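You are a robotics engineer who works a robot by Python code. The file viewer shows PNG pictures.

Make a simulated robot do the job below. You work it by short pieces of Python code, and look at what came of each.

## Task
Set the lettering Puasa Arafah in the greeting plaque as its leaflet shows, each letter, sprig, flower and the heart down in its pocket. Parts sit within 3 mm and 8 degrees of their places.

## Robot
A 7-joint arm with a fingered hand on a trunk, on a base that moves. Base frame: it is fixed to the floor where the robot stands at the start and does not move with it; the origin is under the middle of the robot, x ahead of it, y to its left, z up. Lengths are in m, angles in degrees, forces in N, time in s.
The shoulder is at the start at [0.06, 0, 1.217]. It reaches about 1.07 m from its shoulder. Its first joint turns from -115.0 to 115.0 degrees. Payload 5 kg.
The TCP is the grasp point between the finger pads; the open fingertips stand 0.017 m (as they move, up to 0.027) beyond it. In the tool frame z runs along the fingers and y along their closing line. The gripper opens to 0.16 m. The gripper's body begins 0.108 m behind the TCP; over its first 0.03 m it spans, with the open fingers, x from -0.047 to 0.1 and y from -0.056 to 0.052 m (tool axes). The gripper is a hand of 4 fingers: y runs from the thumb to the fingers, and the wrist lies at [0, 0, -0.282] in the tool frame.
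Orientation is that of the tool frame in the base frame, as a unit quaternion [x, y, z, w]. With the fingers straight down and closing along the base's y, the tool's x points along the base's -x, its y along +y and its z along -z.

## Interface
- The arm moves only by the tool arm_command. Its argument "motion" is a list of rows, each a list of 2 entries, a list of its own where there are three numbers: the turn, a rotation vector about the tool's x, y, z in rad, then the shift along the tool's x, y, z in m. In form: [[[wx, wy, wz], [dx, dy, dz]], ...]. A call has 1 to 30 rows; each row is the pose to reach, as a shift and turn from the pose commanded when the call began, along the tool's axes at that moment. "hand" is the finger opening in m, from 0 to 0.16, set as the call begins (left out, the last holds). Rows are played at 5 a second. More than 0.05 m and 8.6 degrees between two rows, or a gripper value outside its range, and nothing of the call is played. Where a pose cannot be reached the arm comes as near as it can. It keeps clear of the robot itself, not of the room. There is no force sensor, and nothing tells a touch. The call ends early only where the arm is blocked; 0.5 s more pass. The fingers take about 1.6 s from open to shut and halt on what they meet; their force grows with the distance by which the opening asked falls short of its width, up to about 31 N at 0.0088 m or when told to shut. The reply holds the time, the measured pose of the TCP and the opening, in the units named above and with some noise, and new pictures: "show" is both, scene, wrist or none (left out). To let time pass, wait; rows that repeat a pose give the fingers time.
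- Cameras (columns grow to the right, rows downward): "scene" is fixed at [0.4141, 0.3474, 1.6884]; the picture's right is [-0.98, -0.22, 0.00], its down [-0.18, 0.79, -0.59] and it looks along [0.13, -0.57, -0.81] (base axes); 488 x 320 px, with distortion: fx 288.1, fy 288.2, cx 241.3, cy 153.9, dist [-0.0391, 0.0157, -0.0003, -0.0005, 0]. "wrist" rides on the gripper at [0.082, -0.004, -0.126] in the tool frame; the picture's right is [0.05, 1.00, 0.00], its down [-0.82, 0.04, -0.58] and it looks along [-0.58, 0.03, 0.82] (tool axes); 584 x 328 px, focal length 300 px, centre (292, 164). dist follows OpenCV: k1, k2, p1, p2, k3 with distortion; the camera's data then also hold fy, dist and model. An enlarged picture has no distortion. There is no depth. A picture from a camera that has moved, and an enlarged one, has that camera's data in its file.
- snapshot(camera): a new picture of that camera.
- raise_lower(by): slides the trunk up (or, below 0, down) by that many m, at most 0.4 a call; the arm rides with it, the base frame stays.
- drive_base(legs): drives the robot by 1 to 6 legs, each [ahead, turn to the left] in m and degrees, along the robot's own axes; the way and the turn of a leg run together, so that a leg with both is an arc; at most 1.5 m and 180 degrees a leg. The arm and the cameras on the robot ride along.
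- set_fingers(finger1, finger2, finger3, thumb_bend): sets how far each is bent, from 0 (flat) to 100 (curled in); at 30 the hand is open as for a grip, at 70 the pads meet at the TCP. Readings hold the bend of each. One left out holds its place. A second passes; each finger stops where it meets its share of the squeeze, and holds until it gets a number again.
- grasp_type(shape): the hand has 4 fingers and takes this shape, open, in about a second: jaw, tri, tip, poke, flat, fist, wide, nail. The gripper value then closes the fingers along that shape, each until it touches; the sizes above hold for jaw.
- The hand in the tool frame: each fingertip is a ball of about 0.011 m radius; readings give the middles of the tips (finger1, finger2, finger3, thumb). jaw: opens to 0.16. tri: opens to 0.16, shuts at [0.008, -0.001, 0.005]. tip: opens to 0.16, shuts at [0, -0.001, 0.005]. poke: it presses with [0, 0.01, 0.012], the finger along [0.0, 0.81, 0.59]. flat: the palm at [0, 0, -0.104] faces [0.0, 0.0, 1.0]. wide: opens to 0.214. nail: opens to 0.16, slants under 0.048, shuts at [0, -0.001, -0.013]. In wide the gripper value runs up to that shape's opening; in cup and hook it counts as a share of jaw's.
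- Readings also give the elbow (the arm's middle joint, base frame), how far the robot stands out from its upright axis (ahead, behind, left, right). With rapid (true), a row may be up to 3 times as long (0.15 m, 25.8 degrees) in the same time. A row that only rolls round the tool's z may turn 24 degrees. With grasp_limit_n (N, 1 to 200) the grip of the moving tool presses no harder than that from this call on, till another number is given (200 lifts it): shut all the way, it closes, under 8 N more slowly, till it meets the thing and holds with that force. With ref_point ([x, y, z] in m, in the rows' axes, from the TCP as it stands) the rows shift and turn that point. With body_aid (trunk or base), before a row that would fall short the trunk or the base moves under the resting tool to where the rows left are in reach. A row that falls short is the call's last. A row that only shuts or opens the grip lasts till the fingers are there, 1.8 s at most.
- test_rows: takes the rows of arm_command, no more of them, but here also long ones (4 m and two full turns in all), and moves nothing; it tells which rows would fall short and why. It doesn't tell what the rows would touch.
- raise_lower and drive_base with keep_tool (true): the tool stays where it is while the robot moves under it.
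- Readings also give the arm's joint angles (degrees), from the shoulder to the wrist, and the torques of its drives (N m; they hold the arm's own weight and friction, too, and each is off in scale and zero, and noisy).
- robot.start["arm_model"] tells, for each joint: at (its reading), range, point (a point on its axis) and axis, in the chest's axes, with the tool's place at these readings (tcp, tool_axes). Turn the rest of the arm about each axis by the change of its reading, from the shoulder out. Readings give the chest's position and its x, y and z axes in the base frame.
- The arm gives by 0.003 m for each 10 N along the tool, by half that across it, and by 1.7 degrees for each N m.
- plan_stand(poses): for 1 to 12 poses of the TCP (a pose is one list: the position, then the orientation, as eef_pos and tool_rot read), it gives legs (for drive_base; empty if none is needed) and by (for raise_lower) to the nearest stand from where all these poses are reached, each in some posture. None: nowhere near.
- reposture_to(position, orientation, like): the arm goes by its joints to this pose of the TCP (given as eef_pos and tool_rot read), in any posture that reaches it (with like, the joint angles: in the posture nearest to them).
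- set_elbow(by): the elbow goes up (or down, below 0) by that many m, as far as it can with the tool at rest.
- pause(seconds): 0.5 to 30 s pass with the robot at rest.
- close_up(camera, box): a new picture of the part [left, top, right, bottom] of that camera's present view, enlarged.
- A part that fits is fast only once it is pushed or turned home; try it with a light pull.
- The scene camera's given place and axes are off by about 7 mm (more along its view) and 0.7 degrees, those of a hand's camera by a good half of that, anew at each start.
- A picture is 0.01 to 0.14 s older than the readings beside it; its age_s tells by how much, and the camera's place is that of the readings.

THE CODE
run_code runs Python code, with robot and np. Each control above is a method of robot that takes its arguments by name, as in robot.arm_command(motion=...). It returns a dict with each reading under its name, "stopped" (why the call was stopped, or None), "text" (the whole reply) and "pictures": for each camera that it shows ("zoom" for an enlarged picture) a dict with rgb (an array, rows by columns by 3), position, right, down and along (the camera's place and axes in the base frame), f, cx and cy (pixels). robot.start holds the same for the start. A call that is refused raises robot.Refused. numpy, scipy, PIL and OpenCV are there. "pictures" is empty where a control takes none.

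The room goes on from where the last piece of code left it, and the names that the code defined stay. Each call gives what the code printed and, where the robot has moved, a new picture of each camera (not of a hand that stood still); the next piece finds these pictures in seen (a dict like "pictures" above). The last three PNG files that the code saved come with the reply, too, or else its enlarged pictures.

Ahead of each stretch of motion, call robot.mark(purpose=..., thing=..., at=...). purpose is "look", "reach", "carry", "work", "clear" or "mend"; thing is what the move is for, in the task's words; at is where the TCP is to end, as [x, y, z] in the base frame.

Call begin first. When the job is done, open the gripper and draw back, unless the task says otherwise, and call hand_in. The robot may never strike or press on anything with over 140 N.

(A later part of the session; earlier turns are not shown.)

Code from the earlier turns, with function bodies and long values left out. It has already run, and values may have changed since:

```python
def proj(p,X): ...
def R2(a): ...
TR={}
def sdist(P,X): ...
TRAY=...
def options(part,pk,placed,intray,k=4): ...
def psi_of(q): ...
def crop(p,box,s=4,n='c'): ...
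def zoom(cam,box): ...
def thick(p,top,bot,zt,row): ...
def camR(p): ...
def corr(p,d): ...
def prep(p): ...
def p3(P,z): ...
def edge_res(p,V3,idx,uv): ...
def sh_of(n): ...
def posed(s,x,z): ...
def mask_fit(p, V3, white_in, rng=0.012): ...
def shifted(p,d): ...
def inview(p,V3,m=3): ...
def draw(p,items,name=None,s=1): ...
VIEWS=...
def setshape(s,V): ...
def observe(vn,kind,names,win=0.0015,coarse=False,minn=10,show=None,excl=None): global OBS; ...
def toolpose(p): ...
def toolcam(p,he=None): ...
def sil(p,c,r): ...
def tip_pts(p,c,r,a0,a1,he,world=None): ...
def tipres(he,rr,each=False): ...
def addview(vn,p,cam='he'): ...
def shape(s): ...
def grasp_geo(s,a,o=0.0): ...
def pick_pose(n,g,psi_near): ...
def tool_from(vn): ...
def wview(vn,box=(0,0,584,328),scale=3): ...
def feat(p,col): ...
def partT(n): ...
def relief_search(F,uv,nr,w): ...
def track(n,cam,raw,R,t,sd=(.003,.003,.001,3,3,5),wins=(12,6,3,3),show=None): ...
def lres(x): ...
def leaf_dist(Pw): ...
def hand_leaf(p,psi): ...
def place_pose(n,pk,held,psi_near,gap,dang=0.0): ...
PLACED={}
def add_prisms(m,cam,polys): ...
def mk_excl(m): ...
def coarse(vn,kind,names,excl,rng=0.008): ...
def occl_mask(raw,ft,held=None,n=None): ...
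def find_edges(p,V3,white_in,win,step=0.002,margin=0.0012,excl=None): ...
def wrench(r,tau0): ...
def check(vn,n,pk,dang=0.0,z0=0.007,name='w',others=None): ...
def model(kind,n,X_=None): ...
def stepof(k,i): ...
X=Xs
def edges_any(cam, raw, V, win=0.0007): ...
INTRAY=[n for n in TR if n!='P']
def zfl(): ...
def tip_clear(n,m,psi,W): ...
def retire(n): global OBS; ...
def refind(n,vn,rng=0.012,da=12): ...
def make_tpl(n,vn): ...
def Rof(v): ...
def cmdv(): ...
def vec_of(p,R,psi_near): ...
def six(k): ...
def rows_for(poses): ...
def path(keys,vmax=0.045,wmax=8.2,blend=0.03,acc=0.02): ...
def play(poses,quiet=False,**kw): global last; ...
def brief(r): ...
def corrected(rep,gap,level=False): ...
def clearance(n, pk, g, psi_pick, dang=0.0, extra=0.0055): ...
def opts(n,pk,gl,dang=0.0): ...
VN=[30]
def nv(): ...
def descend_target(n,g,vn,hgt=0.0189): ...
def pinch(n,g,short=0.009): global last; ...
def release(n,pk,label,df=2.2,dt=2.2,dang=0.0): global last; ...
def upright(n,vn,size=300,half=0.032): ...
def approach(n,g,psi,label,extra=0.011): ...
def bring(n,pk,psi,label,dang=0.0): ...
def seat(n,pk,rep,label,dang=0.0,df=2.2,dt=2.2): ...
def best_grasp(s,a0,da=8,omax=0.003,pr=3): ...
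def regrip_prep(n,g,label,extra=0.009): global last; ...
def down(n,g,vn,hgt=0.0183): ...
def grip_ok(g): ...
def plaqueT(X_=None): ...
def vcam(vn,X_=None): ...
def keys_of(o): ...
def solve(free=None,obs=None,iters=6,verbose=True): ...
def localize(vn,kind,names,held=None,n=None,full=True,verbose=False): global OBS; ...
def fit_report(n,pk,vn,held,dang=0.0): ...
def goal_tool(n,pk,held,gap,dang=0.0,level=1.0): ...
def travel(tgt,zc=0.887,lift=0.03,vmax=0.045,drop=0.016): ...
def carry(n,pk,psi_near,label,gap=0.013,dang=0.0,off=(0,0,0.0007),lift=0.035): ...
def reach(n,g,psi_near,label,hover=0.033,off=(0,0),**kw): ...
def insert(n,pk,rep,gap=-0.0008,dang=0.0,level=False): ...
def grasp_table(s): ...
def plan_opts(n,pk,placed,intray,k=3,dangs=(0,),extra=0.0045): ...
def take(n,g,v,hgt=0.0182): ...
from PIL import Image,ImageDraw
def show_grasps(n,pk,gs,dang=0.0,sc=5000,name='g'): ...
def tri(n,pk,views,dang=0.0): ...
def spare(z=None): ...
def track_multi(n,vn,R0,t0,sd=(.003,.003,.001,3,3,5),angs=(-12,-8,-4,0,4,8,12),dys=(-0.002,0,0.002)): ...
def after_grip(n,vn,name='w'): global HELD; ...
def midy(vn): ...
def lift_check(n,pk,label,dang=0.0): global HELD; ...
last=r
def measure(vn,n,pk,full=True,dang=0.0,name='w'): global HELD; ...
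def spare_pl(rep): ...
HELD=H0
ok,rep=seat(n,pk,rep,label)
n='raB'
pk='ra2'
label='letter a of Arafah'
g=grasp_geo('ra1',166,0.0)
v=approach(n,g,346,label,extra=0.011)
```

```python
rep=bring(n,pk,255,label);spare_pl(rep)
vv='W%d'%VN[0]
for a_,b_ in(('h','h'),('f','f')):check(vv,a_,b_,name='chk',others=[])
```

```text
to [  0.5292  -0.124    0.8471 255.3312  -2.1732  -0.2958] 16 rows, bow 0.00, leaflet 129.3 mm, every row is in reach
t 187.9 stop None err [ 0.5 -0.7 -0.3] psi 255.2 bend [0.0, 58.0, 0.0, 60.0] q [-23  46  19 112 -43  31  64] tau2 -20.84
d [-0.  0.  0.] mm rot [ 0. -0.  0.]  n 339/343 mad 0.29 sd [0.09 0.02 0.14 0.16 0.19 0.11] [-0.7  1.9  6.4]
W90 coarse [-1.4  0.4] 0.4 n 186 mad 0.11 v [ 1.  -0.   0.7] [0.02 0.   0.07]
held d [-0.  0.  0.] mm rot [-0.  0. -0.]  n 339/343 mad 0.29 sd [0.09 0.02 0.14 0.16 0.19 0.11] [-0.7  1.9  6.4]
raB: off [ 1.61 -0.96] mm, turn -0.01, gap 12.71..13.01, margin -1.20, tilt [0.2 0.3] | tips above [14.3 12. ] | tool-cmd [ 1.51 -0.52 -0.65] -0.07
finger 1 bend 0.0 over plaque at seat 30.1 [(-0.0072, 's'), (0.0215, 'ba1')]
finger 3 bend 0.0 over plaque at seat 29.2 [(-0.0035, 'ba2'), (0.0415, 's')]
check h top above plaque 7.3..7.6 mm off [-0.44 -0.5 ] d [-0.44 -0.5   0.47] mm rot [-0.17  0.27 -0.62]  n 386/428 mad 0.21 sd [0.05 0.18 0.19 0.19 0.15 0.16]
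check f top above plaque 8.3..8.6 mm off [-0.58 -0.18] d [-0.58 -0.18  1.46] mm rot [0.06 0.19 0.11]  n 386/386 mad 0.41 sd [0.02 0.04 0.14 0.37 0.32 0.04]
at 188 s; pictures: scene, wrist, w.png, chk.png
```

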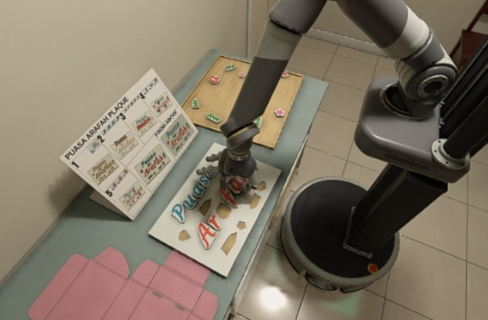

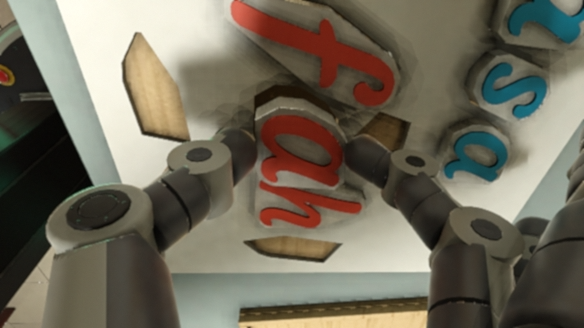

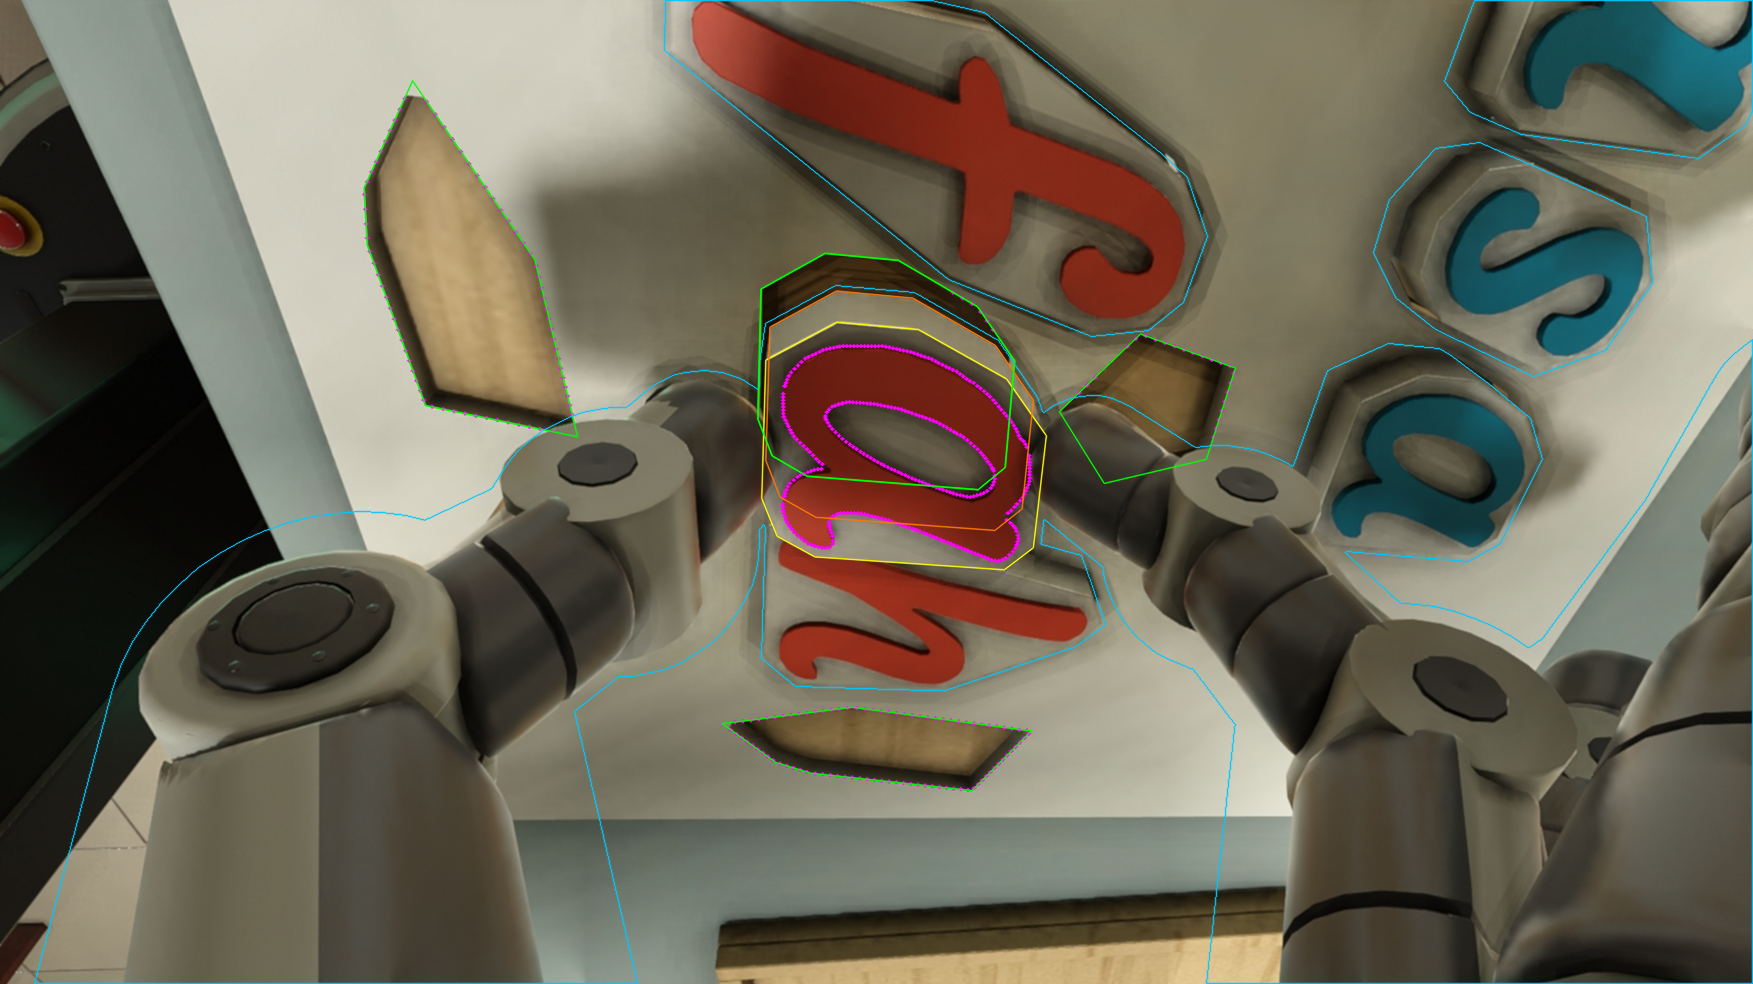

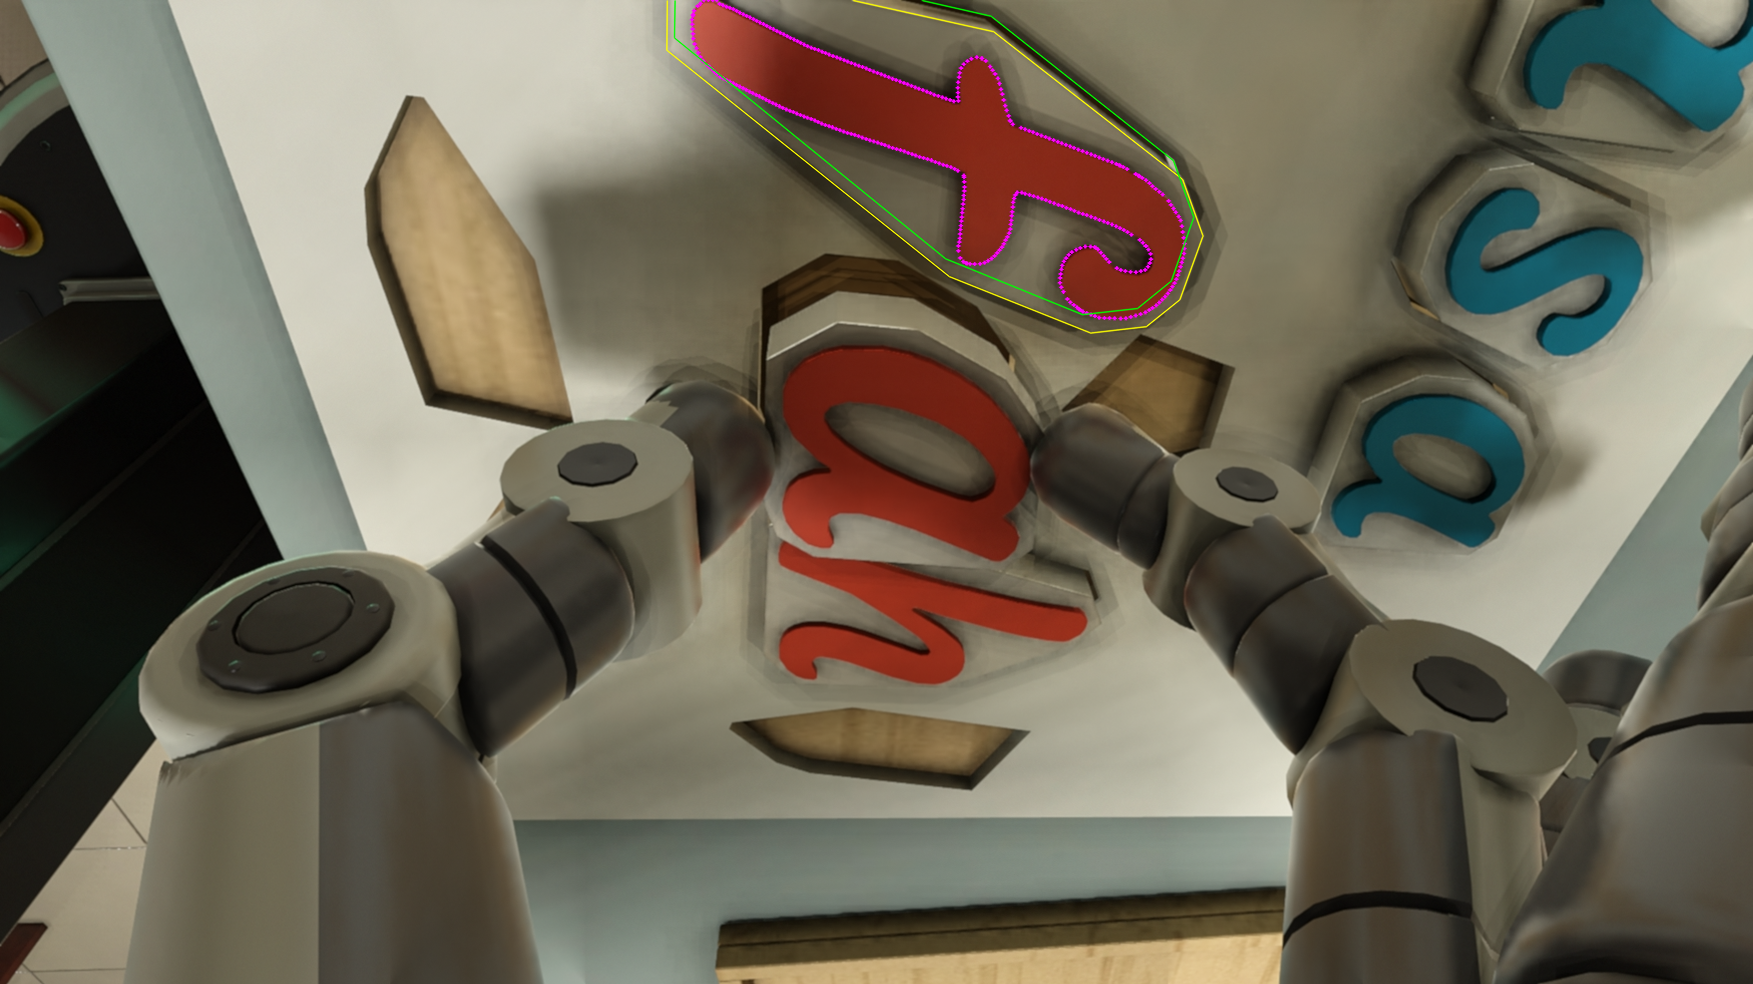

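```python
ok,rep=seat(n,pk,rep,label)
```

```text
t 189.0 stop None err [ 0.7  0.9 -0.9] psi 255.4 bend [0.0, 58.0, 0.0, 60.0] q [-24  47  18 112 -44  29  65] tau2 -19.78
d [ 0.01 -0.   -0.01] mm rot [0.01 0.01 0.  ]  n 339/343 mad 0.29 sd [0.09 0.02 0.14 0.16 0.18 0.11] [-0.7  1.9  6.2]
W91 coarse [-0.2  0.4] 0.4 n 157 mad 0.15 v [0.3 0.5 0.6] [0.02 0.08 0.1 ]
held d [-0. -0.  0.] mm rot [ 0. -0. -0.]  n 339/343 mad 0.28 sd [0.09 0.02 0.14 0.16 0.18 0.11] [-0.7  1.9  6.2]
raB: off [-0.76  0.03] mm, turn 0.13, gap 0.18..0.41, margin -0.22, tilt [0.2 0.2] | tips above [ 1.6 -0.6] | tool-cmd [ 0.74 -0.48 -1.08] 0.03
t 190.3 stop None err [ 0.9  0.8 -0.9] psi 255.4 bend [0.0, 57.0, 0.0, 58.0] q [-24  47  18 112 -44  29  65] tau2 -19.68
[0.0005, 0.0341, 0.0069] [0.0, -0.0314, 0.0044] -> [0.0003, 0.0377, 0.0069] [0.0, -0.0355, 0.0045]
W92 coarse [-0.2  0.4] 0.4 n 154 mad 0.15 v [0.4 0.5 0.5] [0.02 0.08 0.09]
check raB top above plaque 8.1..8.2 mm off [-0.52  0.1 ] d [-0.52  0.1   1.13] mm rot [0.11 0.04 0.45]  n 340/343 mad 0.23 sd [0.02 0.09 0.15 0.2  0.15 0.11]
DOWN
at 190 s; pictures: scene, wrist, w.png
```

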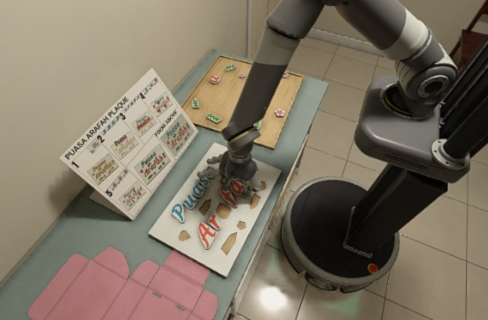

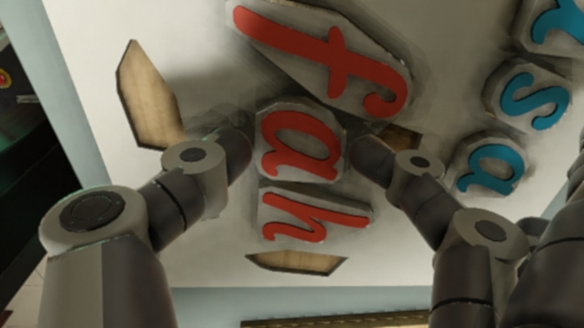

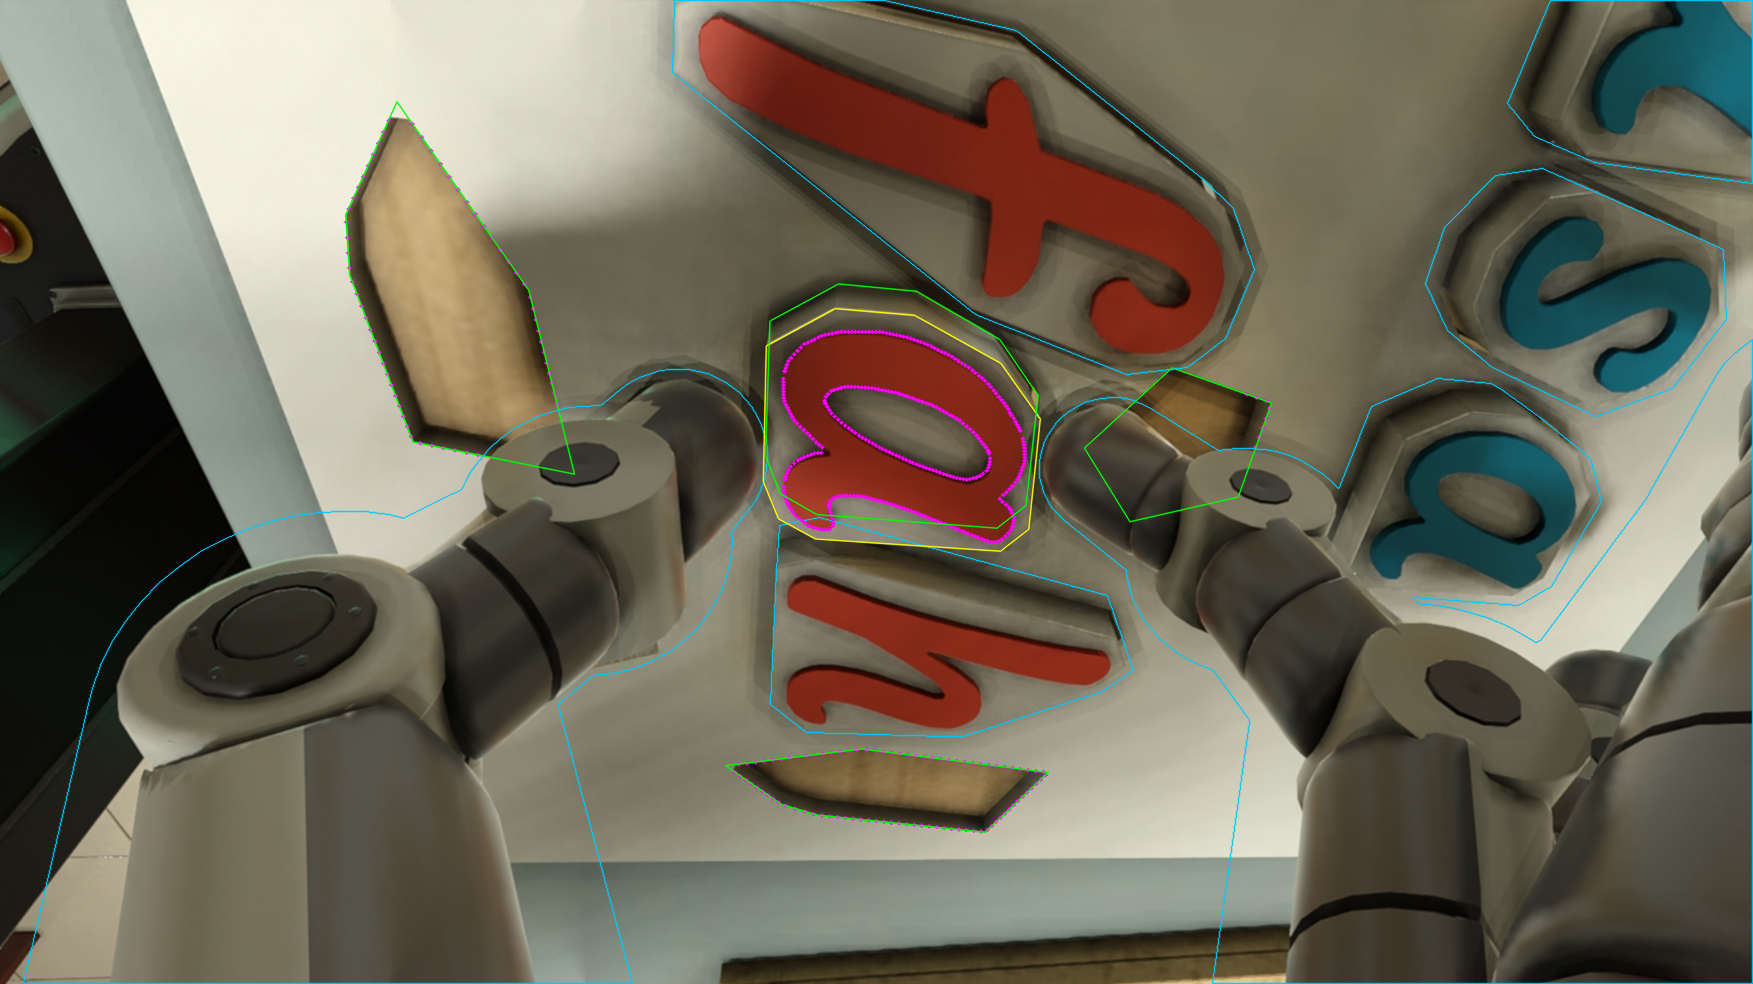

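```python
n='raA';pk='ra1'
plan_opts(n,pk,list(PLACED),list(INTRAY),6)
for a_,o_,ps in((166,0,263),(168,0,265),(170,0,267),(2,0,279),(128,-0.001,225),(126,0,223)):
    clearance(n,pk,grasp_geo('ra1',a_,o_),ps,extra=0.0045)
def show_tray(n,gs,sc=5000,name='g'):
    k=X['t_'+n];c=k[:2];im=Image.new('RGB',(900,900),'white');d=ImageDraw.Draw(im)
    f=lambda P:[(450-(p[1]-c[1])*sc,450-(p[0]-c[0])*sc) for p in np.atleast_2d(P)]
    d.polygon(f(TRAY+(X['t_A'][:2]-TR['A'][:2])),outline='brown')
    for o in INTRAY:d.polygon(f(model('part',o)[:,:2]),outline='black',fill='orange' if o==n else 'lightblue')
    for (g,ps),col in zip(gs,['red','green','blue','purple']):
        m,psi=pick_pose(n,g,ps);u=R2(psi+90)[:,0];w=g['w']/2+0.0045
        for p,r in((m+u*(w+0.011),0.011),(m-u*(w+0.013),0.013)):
            (x,y),=f(p);d.ellipse([x-r*sc,y-r*sc,x+r*sc,y+r*sc],outline=col,width=2)
        d.line(f(np.array([m+u*w,m-u*w])),fill=col)
    im.save(name+'.png')
show_tray(n,[(grasp_geo('ra1',166,0),263),(grasp_geo('ra1',2,0),279),(grasp_geo('ra1',128,-0.001),225)])
```

```text
raA->ra1 sc  5.7 a 128 o -1.0 dang    0 w 60.9 n   0  -3 worst  5 | tray  2.3 plaque f  5.5 t 16.0 | psi 225 -> 217 leaf 192 128
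  raA->ra1 sc  7.8 a   2 o  0.0 dang    0 w 50.0 n   2  -5 worst 10 | tray  2.1 plaque f 10.1 t  4.0 | psi 279 -> 271 leaf 183 117
  raA->ra1 sc  7.9 a 166 o  0.0 dang    0 w 48.1 n  -2   4 worst  4 | tray  0.6 plaque f 19.1 t 13.5 | psi 263 -> 255 leaf 175 119
  raA->ra1 sc 16.3 a 128 o -1.0 dang    0 w 60.9 n   0  -3 worst  5 | tray -1.3 plaque f 17.5 t  3.8 | psi 405 -> 397 leaf 185 187
  raA->ra1 sc 19.1 a   2 o  0.0 dang    0 w 50.0 n   2  -5 worst 10 | tray -1.8 plaque f  5.4 t  8.9 | psi  99 -> 451 leaf 223 175
  raA->ra1 sc 19.9 a 166 o  0.0 dang    0 w 48.1 n  -2   4 worst  4 | tray -3.4 plaque f 14.6 t 18.2 | psi 443 -> 435 leaf 220 172
raA->ra1 a=166 w=48.1 n=(-2, 4) psi 263 -> 256 | tray f,t [91.  65.6] rim [ 0.6 79.7] | plaque f,t [18.8 13.3] | leaflet 175 119
raA->ra1 a=168 w=48.1 n=(-4, 2) psi 265 -> 258 | tray f,t [92.  64.2] rim [ 0.7 79.7] | plaque f,t [17.7 12.2] | leaflet 175 119
raA->ra1 a=170 w=48.2 n=(-6, 0) psi 267 -> 260 | tray f,t [93.  62.8] rim [ 0.9 79.7] | plaque f,t [16.7 11. ] | leaflet 176 119
raA->ra1 a=2 w=50.0 n=(2, -4) psi 279 -> 272 | tray f,t [99. 54.] rim [ 2.1 79.2] | plaque f,t [10.  4.] | leaflet 183 117
raA->ra1 a=128 w=60.9 n=(0, -3) psi 225 -> 218 | tray f,t [69.8 94.6] rim [ 2.3 76.1] | plaque f,t [ 5.6 16. ] | leaflet 192 128
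raA->ra1 a=126 w=60.8 n=(0, -1) psi 223 -> 216 | tray f,t [67.3 95. ] rim [ 3.9 75.7] | plaque f,t [ 3.2 15.6] | leaflet 195 131
at 190 s; pictures: g.png
```

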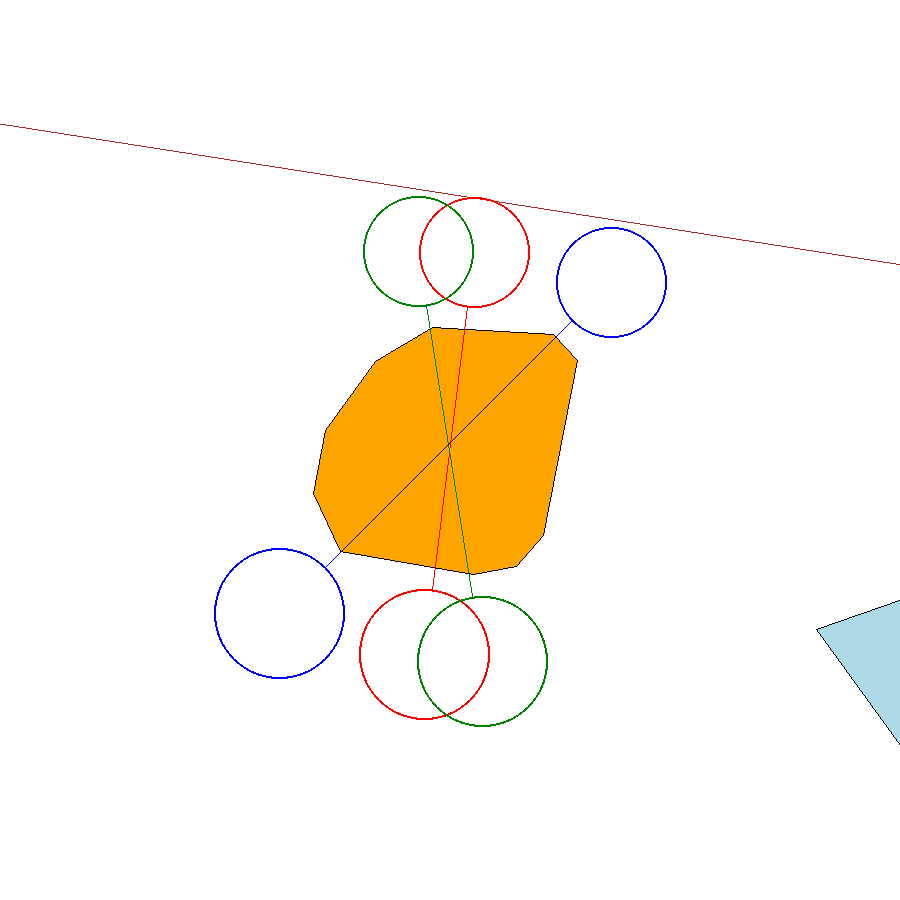

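```python
print(TRAY,zfl())
tray=TRAY+(X['t_A'][:2]-TR['A'][:2])
for vn,nm in(('W54','a'),('W86','b')):
    cam=vcam(vn);it=[]
    P=np.concatenate([np.linspace(tray[i],tray[(i+1)%4],80) for i in range(4)])
    for z,c in((0,(0,255,0)),(0.006,(255,255,0)),(0.012,(255,0,255))):
        Q=p3(P,zfl()+z);ok=((Q-cam['position'])@np.array(cam['along']))>0.03
        it.append(('pts',proj(cam,Q[ok]),c))
    draw(VIEWS[vn]['p'],it,nm)
```

```text
[[ 0.445  -0.3355]
 [ 0.3775 -0.769 ]
 [ 0.791  -0.836 ]
 [ 0.859  -0.4005]] 0.8097032343528856
at 190 s; pictures: a.png, b.png
```

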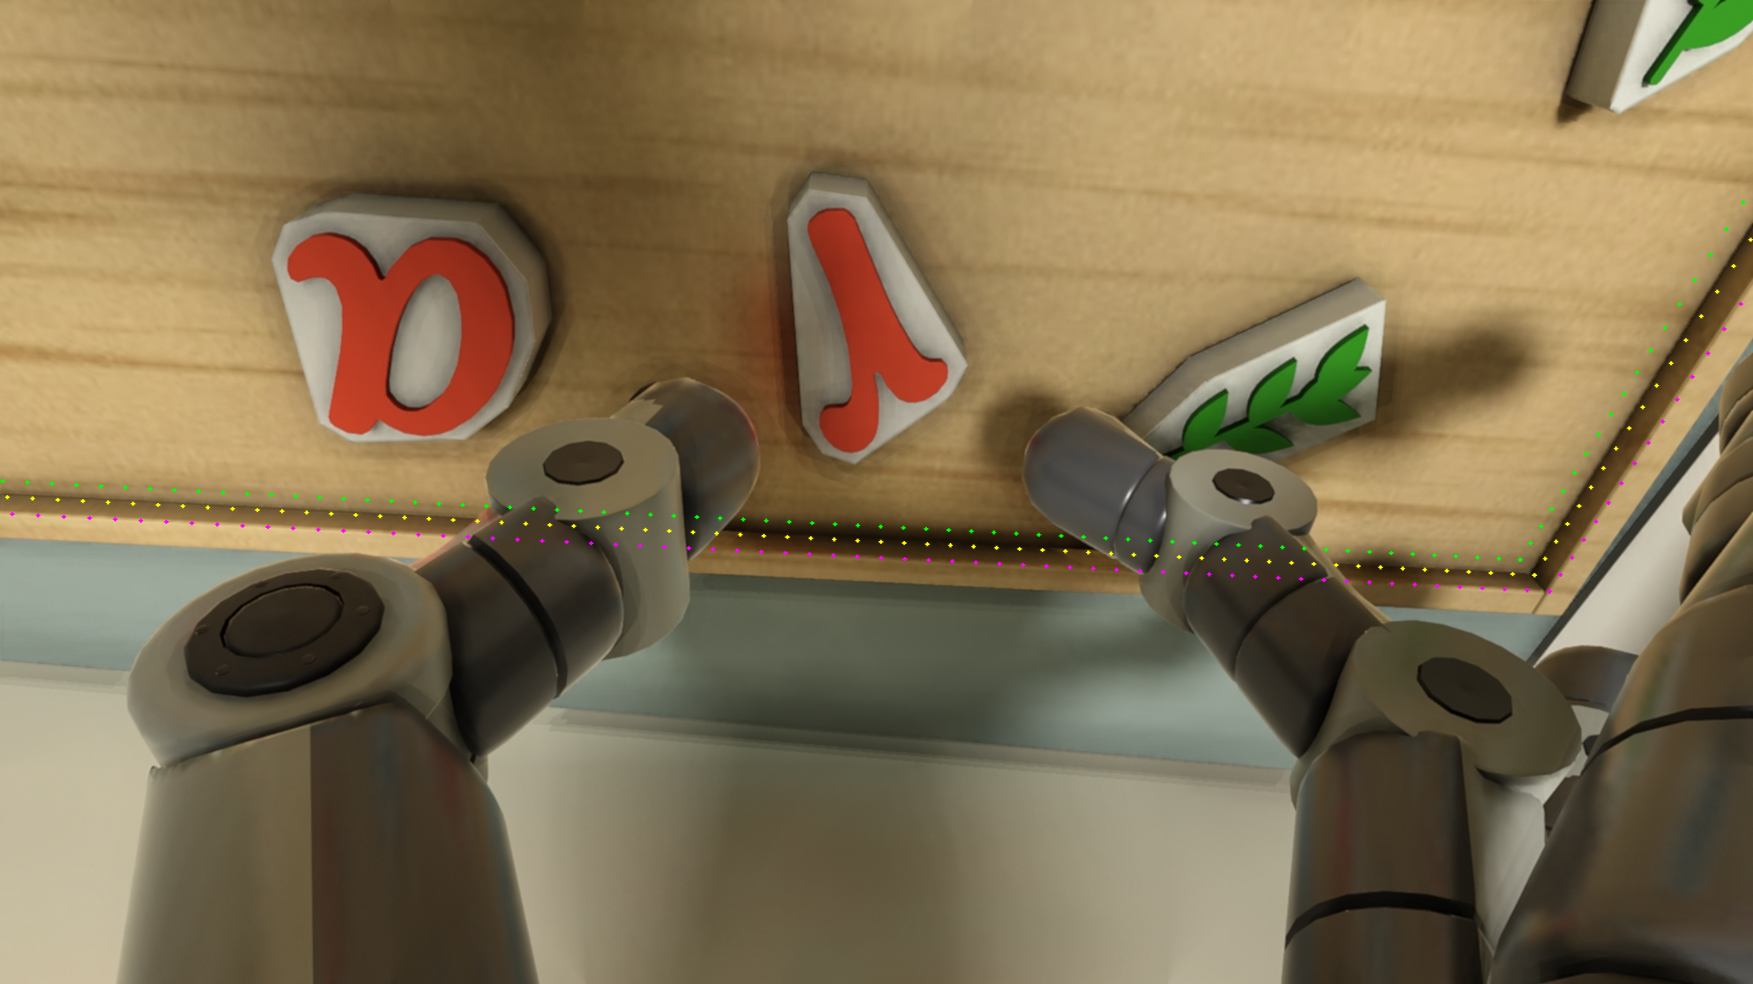

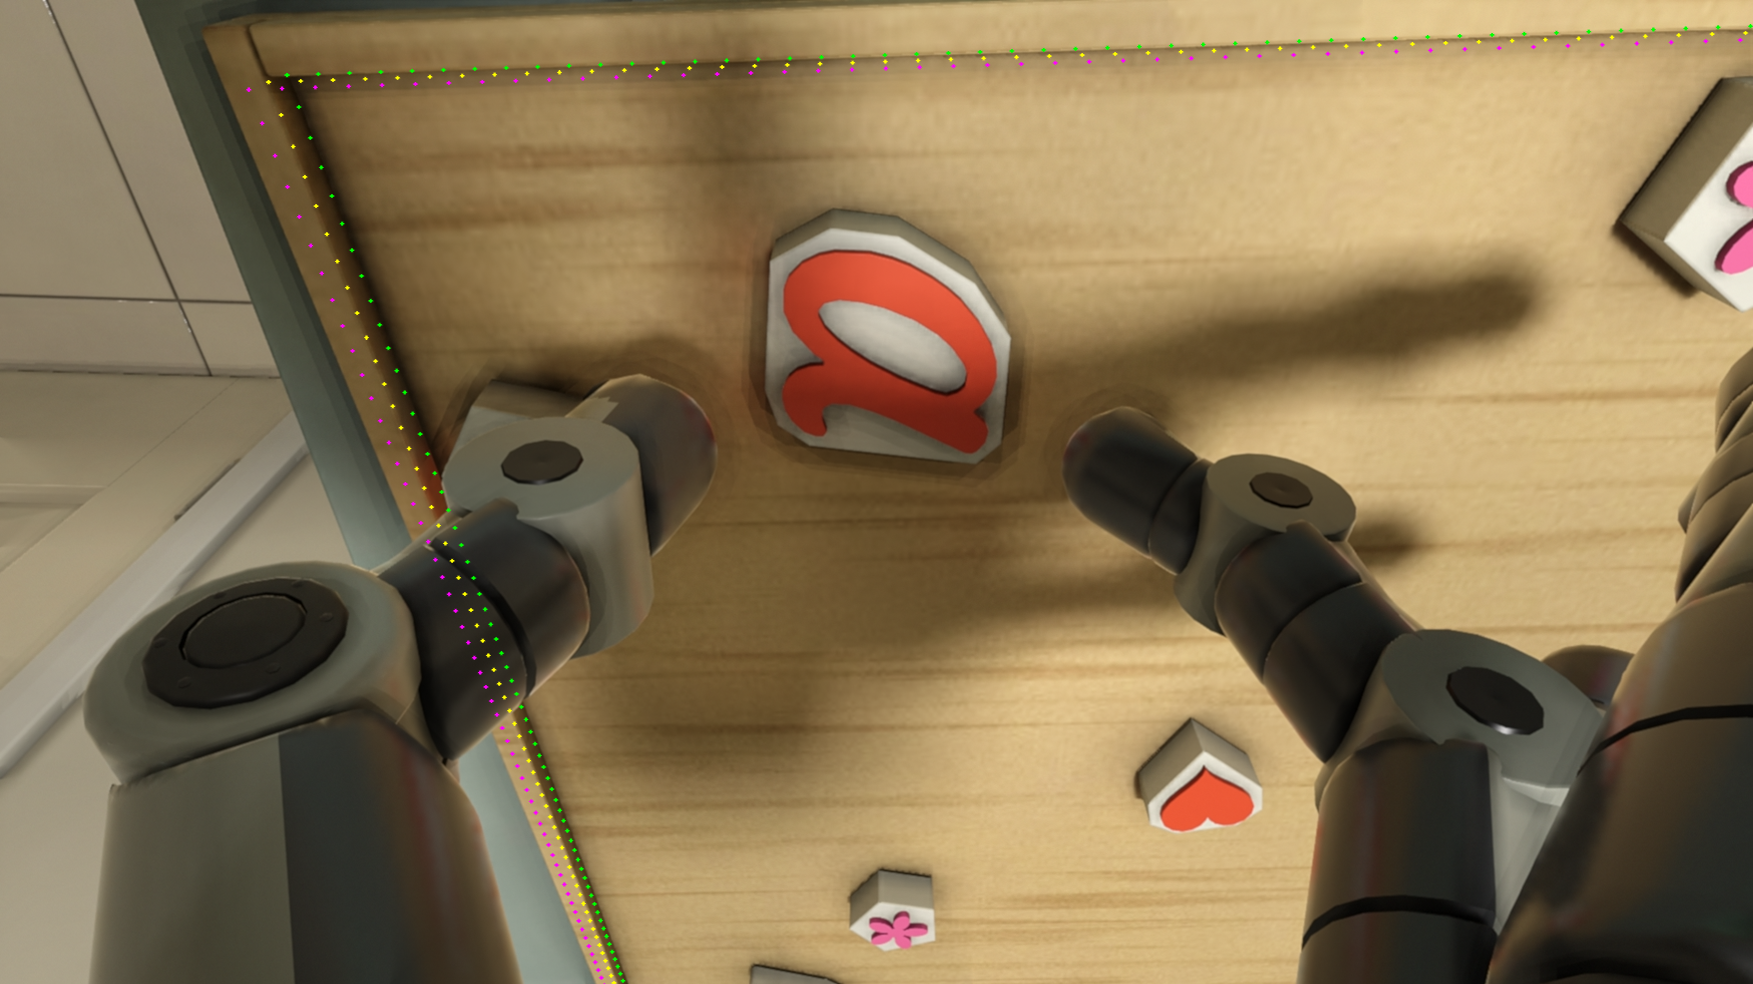

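```python
g=grasp_geo('ra1',166,0.0)
v=approach(n,g,263,label,extra=0.009);spare(zfl()+0.018)
```

```text
to [  0.7647  -0.6511   0.8617 262.9574   0.       0.    ] 16 rows, bow 0.01, leaflet 20.8 mm, every row is in reach
t 194.0 stop None err [ 1.1  1.7 -1.5] psi 263.4 bend [2.0, 56.0, 1.0, 56.0] q [ 21  75  23  44 -46  76 -29] tau2 -28.67
W93 coarse [ 0.4 -1.4] 0.36 n 153 mad 0.42 v [-0.1 -0.4 -0.1] [ 0.1  -0.1  -0.01]
tpl 334
[-0.0004, 0.0394, 0.0061] [0.0003, -0.0409, 0.004] [('raA', 77)]
finger 1 [0.0306, 0.1247, -0.0152] bottom z 0.8318 over floor 22.1 nearest (0.10392439672100456, 'raA') rim 73.4
finger 3 [-0.0301, 0.1244, -0.0148] bottom z 0.8311 over floor 21.4 nearest (0.10003210364828508, 'raA') rim 75.3
at 194 s; pictures: scene, wrist, hov.png
```

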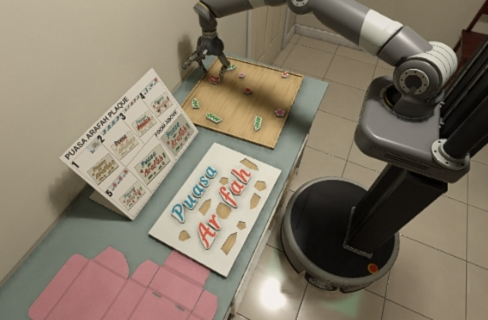

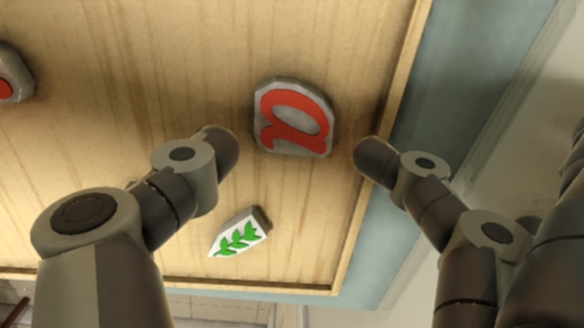

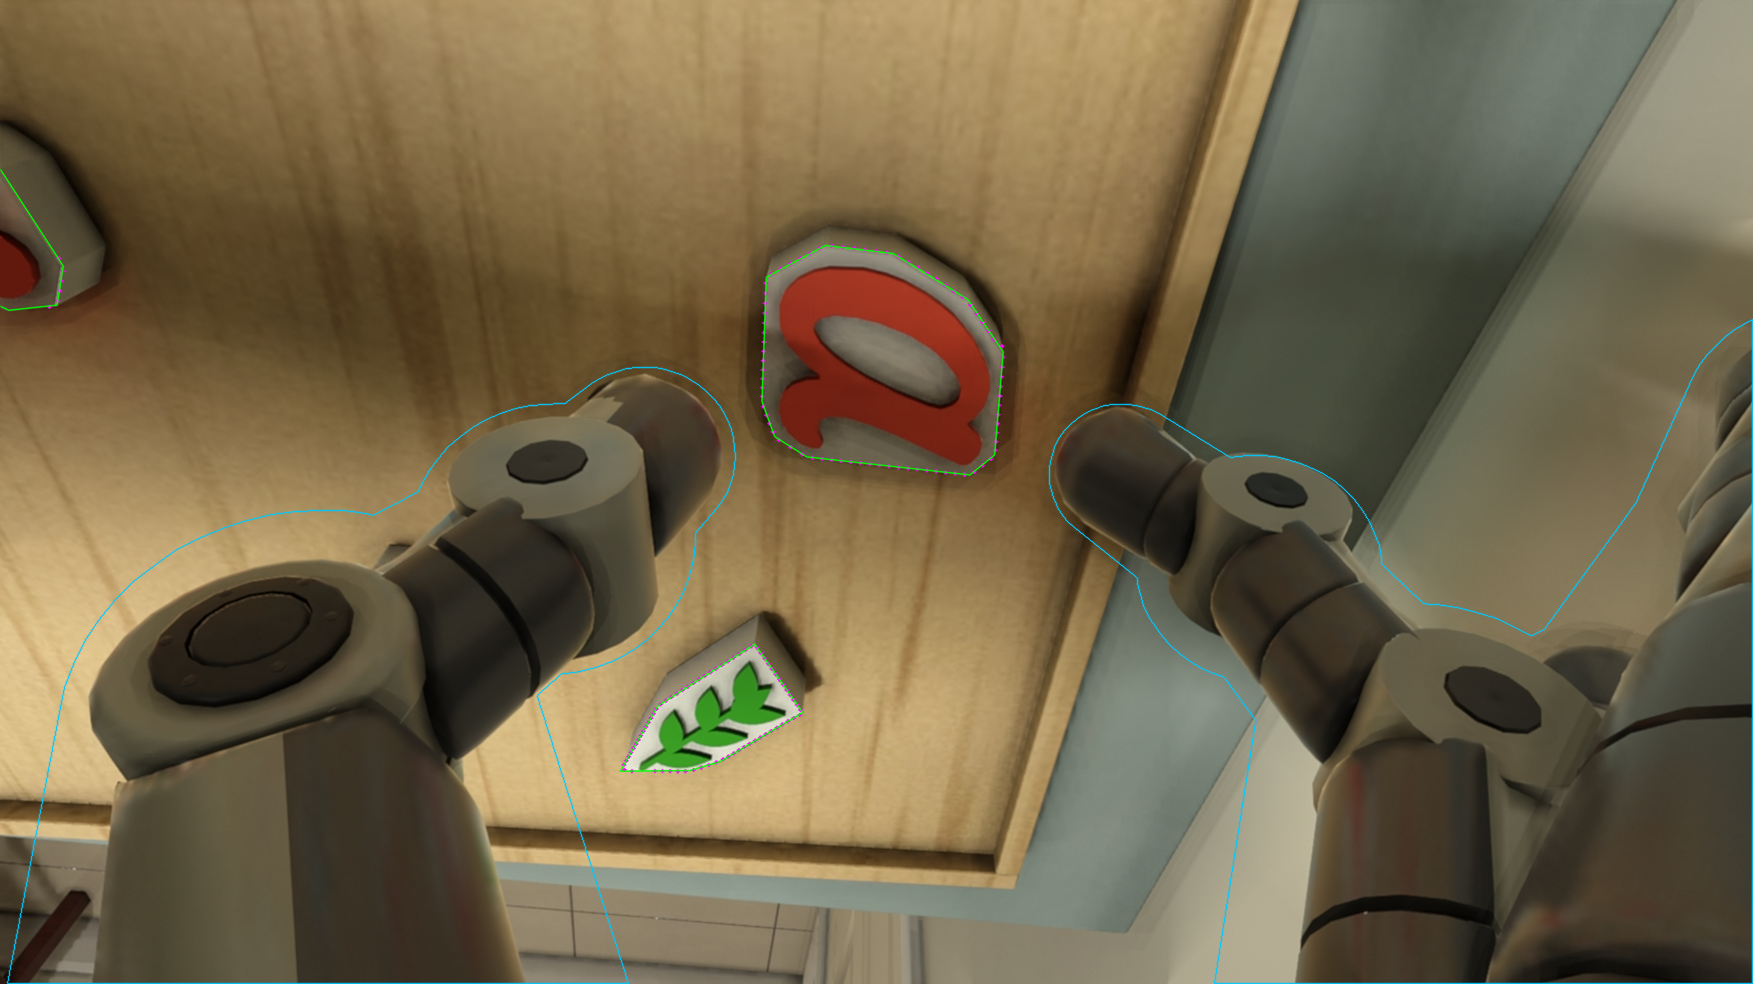

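```python
cam=vcam(v)
def bp(cam,uv,z):
    d=np.array(cam['along'])+np.array(cam['right'])*(uv[0]-cam['cx'])/cam['f']+np.array(cam['down'])*(uv[1]-cam['cy'])/cam['f'];p=np.array(cam['position']);return p+d*(z-p[2])/d[2]
tray=TRAY+(X['t_A'][:2]-TR['A'][:2])
for nm,uv,z in(('table edge',(1672,5),0.80),('table edge',(1127,930),0.80),('rim foot',(1235,10),zfl()),('rim foot',(995,853),zfl()),('rim foot',(1125,390),zfl())):
    q=bp(cam,uv,z);print(nm,q.round(4),'beyond model rim %.1f'%(sdist(tray,q[None,:2])[0]*1e3))
c54=vcam('W54')
for uv in((560,712),(1280,770),(560,728),(0,690)):
    for z in(0,0.08):
        q=bp(c54,uv,z);e=tray[3]-tray[2];nrm=np.array([e[1],-e[0]])/np.linalg.norm(e);print(uv,z,q.round(3),round(float((q[:2]-tray[2])@nrm),3))
r=robot.close_up(camera='scene',box=[160,20,260,100])
```

```text
table edge [ 0.9113 -0.5967  0.8   ] beyond model rim 86.3
table edge [ 0.8427 -0.903   0.8   ] beyond model rim 85.9
rim foot [ 0.8292 -0.5912  0.8097] beyond model rim 4.3
rim foot [ 0.7911 -0.8356  0.8097] beyond model rim 4.3
rim foot [ 0.8173 -0.6646  0.8097] beyond model rim 3.9
(560, 712) 0 [ 1.779 -1.155  0.   ] 1.03
(560, 712) 0.08 [ 1.691 -1.106  0.08 ] 0.936
(1280, 770) 0 [2.037 0.033 0.   ] 1.101
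(1280, 770) 0.08 [ 1.928 -0.015  0.08 ] 1.001
(560, 728) 0 [ 1.817 -1.166  0.   ] 1.069
(560, 728) 0.08 [ 1.726 -1.116  0.08 ] 0.972
(0, 690) 0 [ 1.649 -2.017  0.   ] 1.034
(0, 690) 0.08 [ 1.571 -1.898  0.08 ] 0.939
at 194 s; pictures: 1813_zoom.png
```

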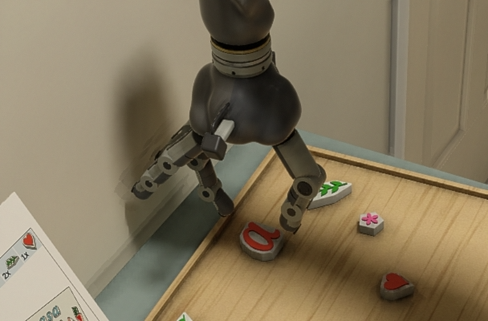

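```python
e=tray[3]-tray[2];e/=np.linalg.norm(e);nrm=np.array([e[1],-e[0]])
rs=robot.close_up(camera='scene',box=[60,60,200,200])['pictures']['zoom']
def enh(p,box,name,s=2):
    a=p['rgb'][box[1]:box[3],box[0]:box[2]].astype(float);lo,hi=np.percentile(a,[1,99.5]);a=np.clip((a-lo)/(hi-lo),0,1)*255
    Image.fromarray(a.astype(np.uint8)).resize(((box[2]-box[0])*s,(box[3]-box[1])*s),Image.LANCZOS).save(name+'.png')
print(VIEWS['W93']['p']['rgb'].shape,rs['rgb'].shape)
enh(VIEWS['W93']['p'],[1250,0,1752,600],'a');enh(VIEWS['W54']['p'],[540,600,1300,984],'b');enh(rs,[0,0,rs['rgb'].shape[1],rs['rgb'].shape[0]],'c',3)
```

```text
(984, 1753, 3) (321, 488, 3)
at 194 s; pictures: a.png, b.png, c.png
```

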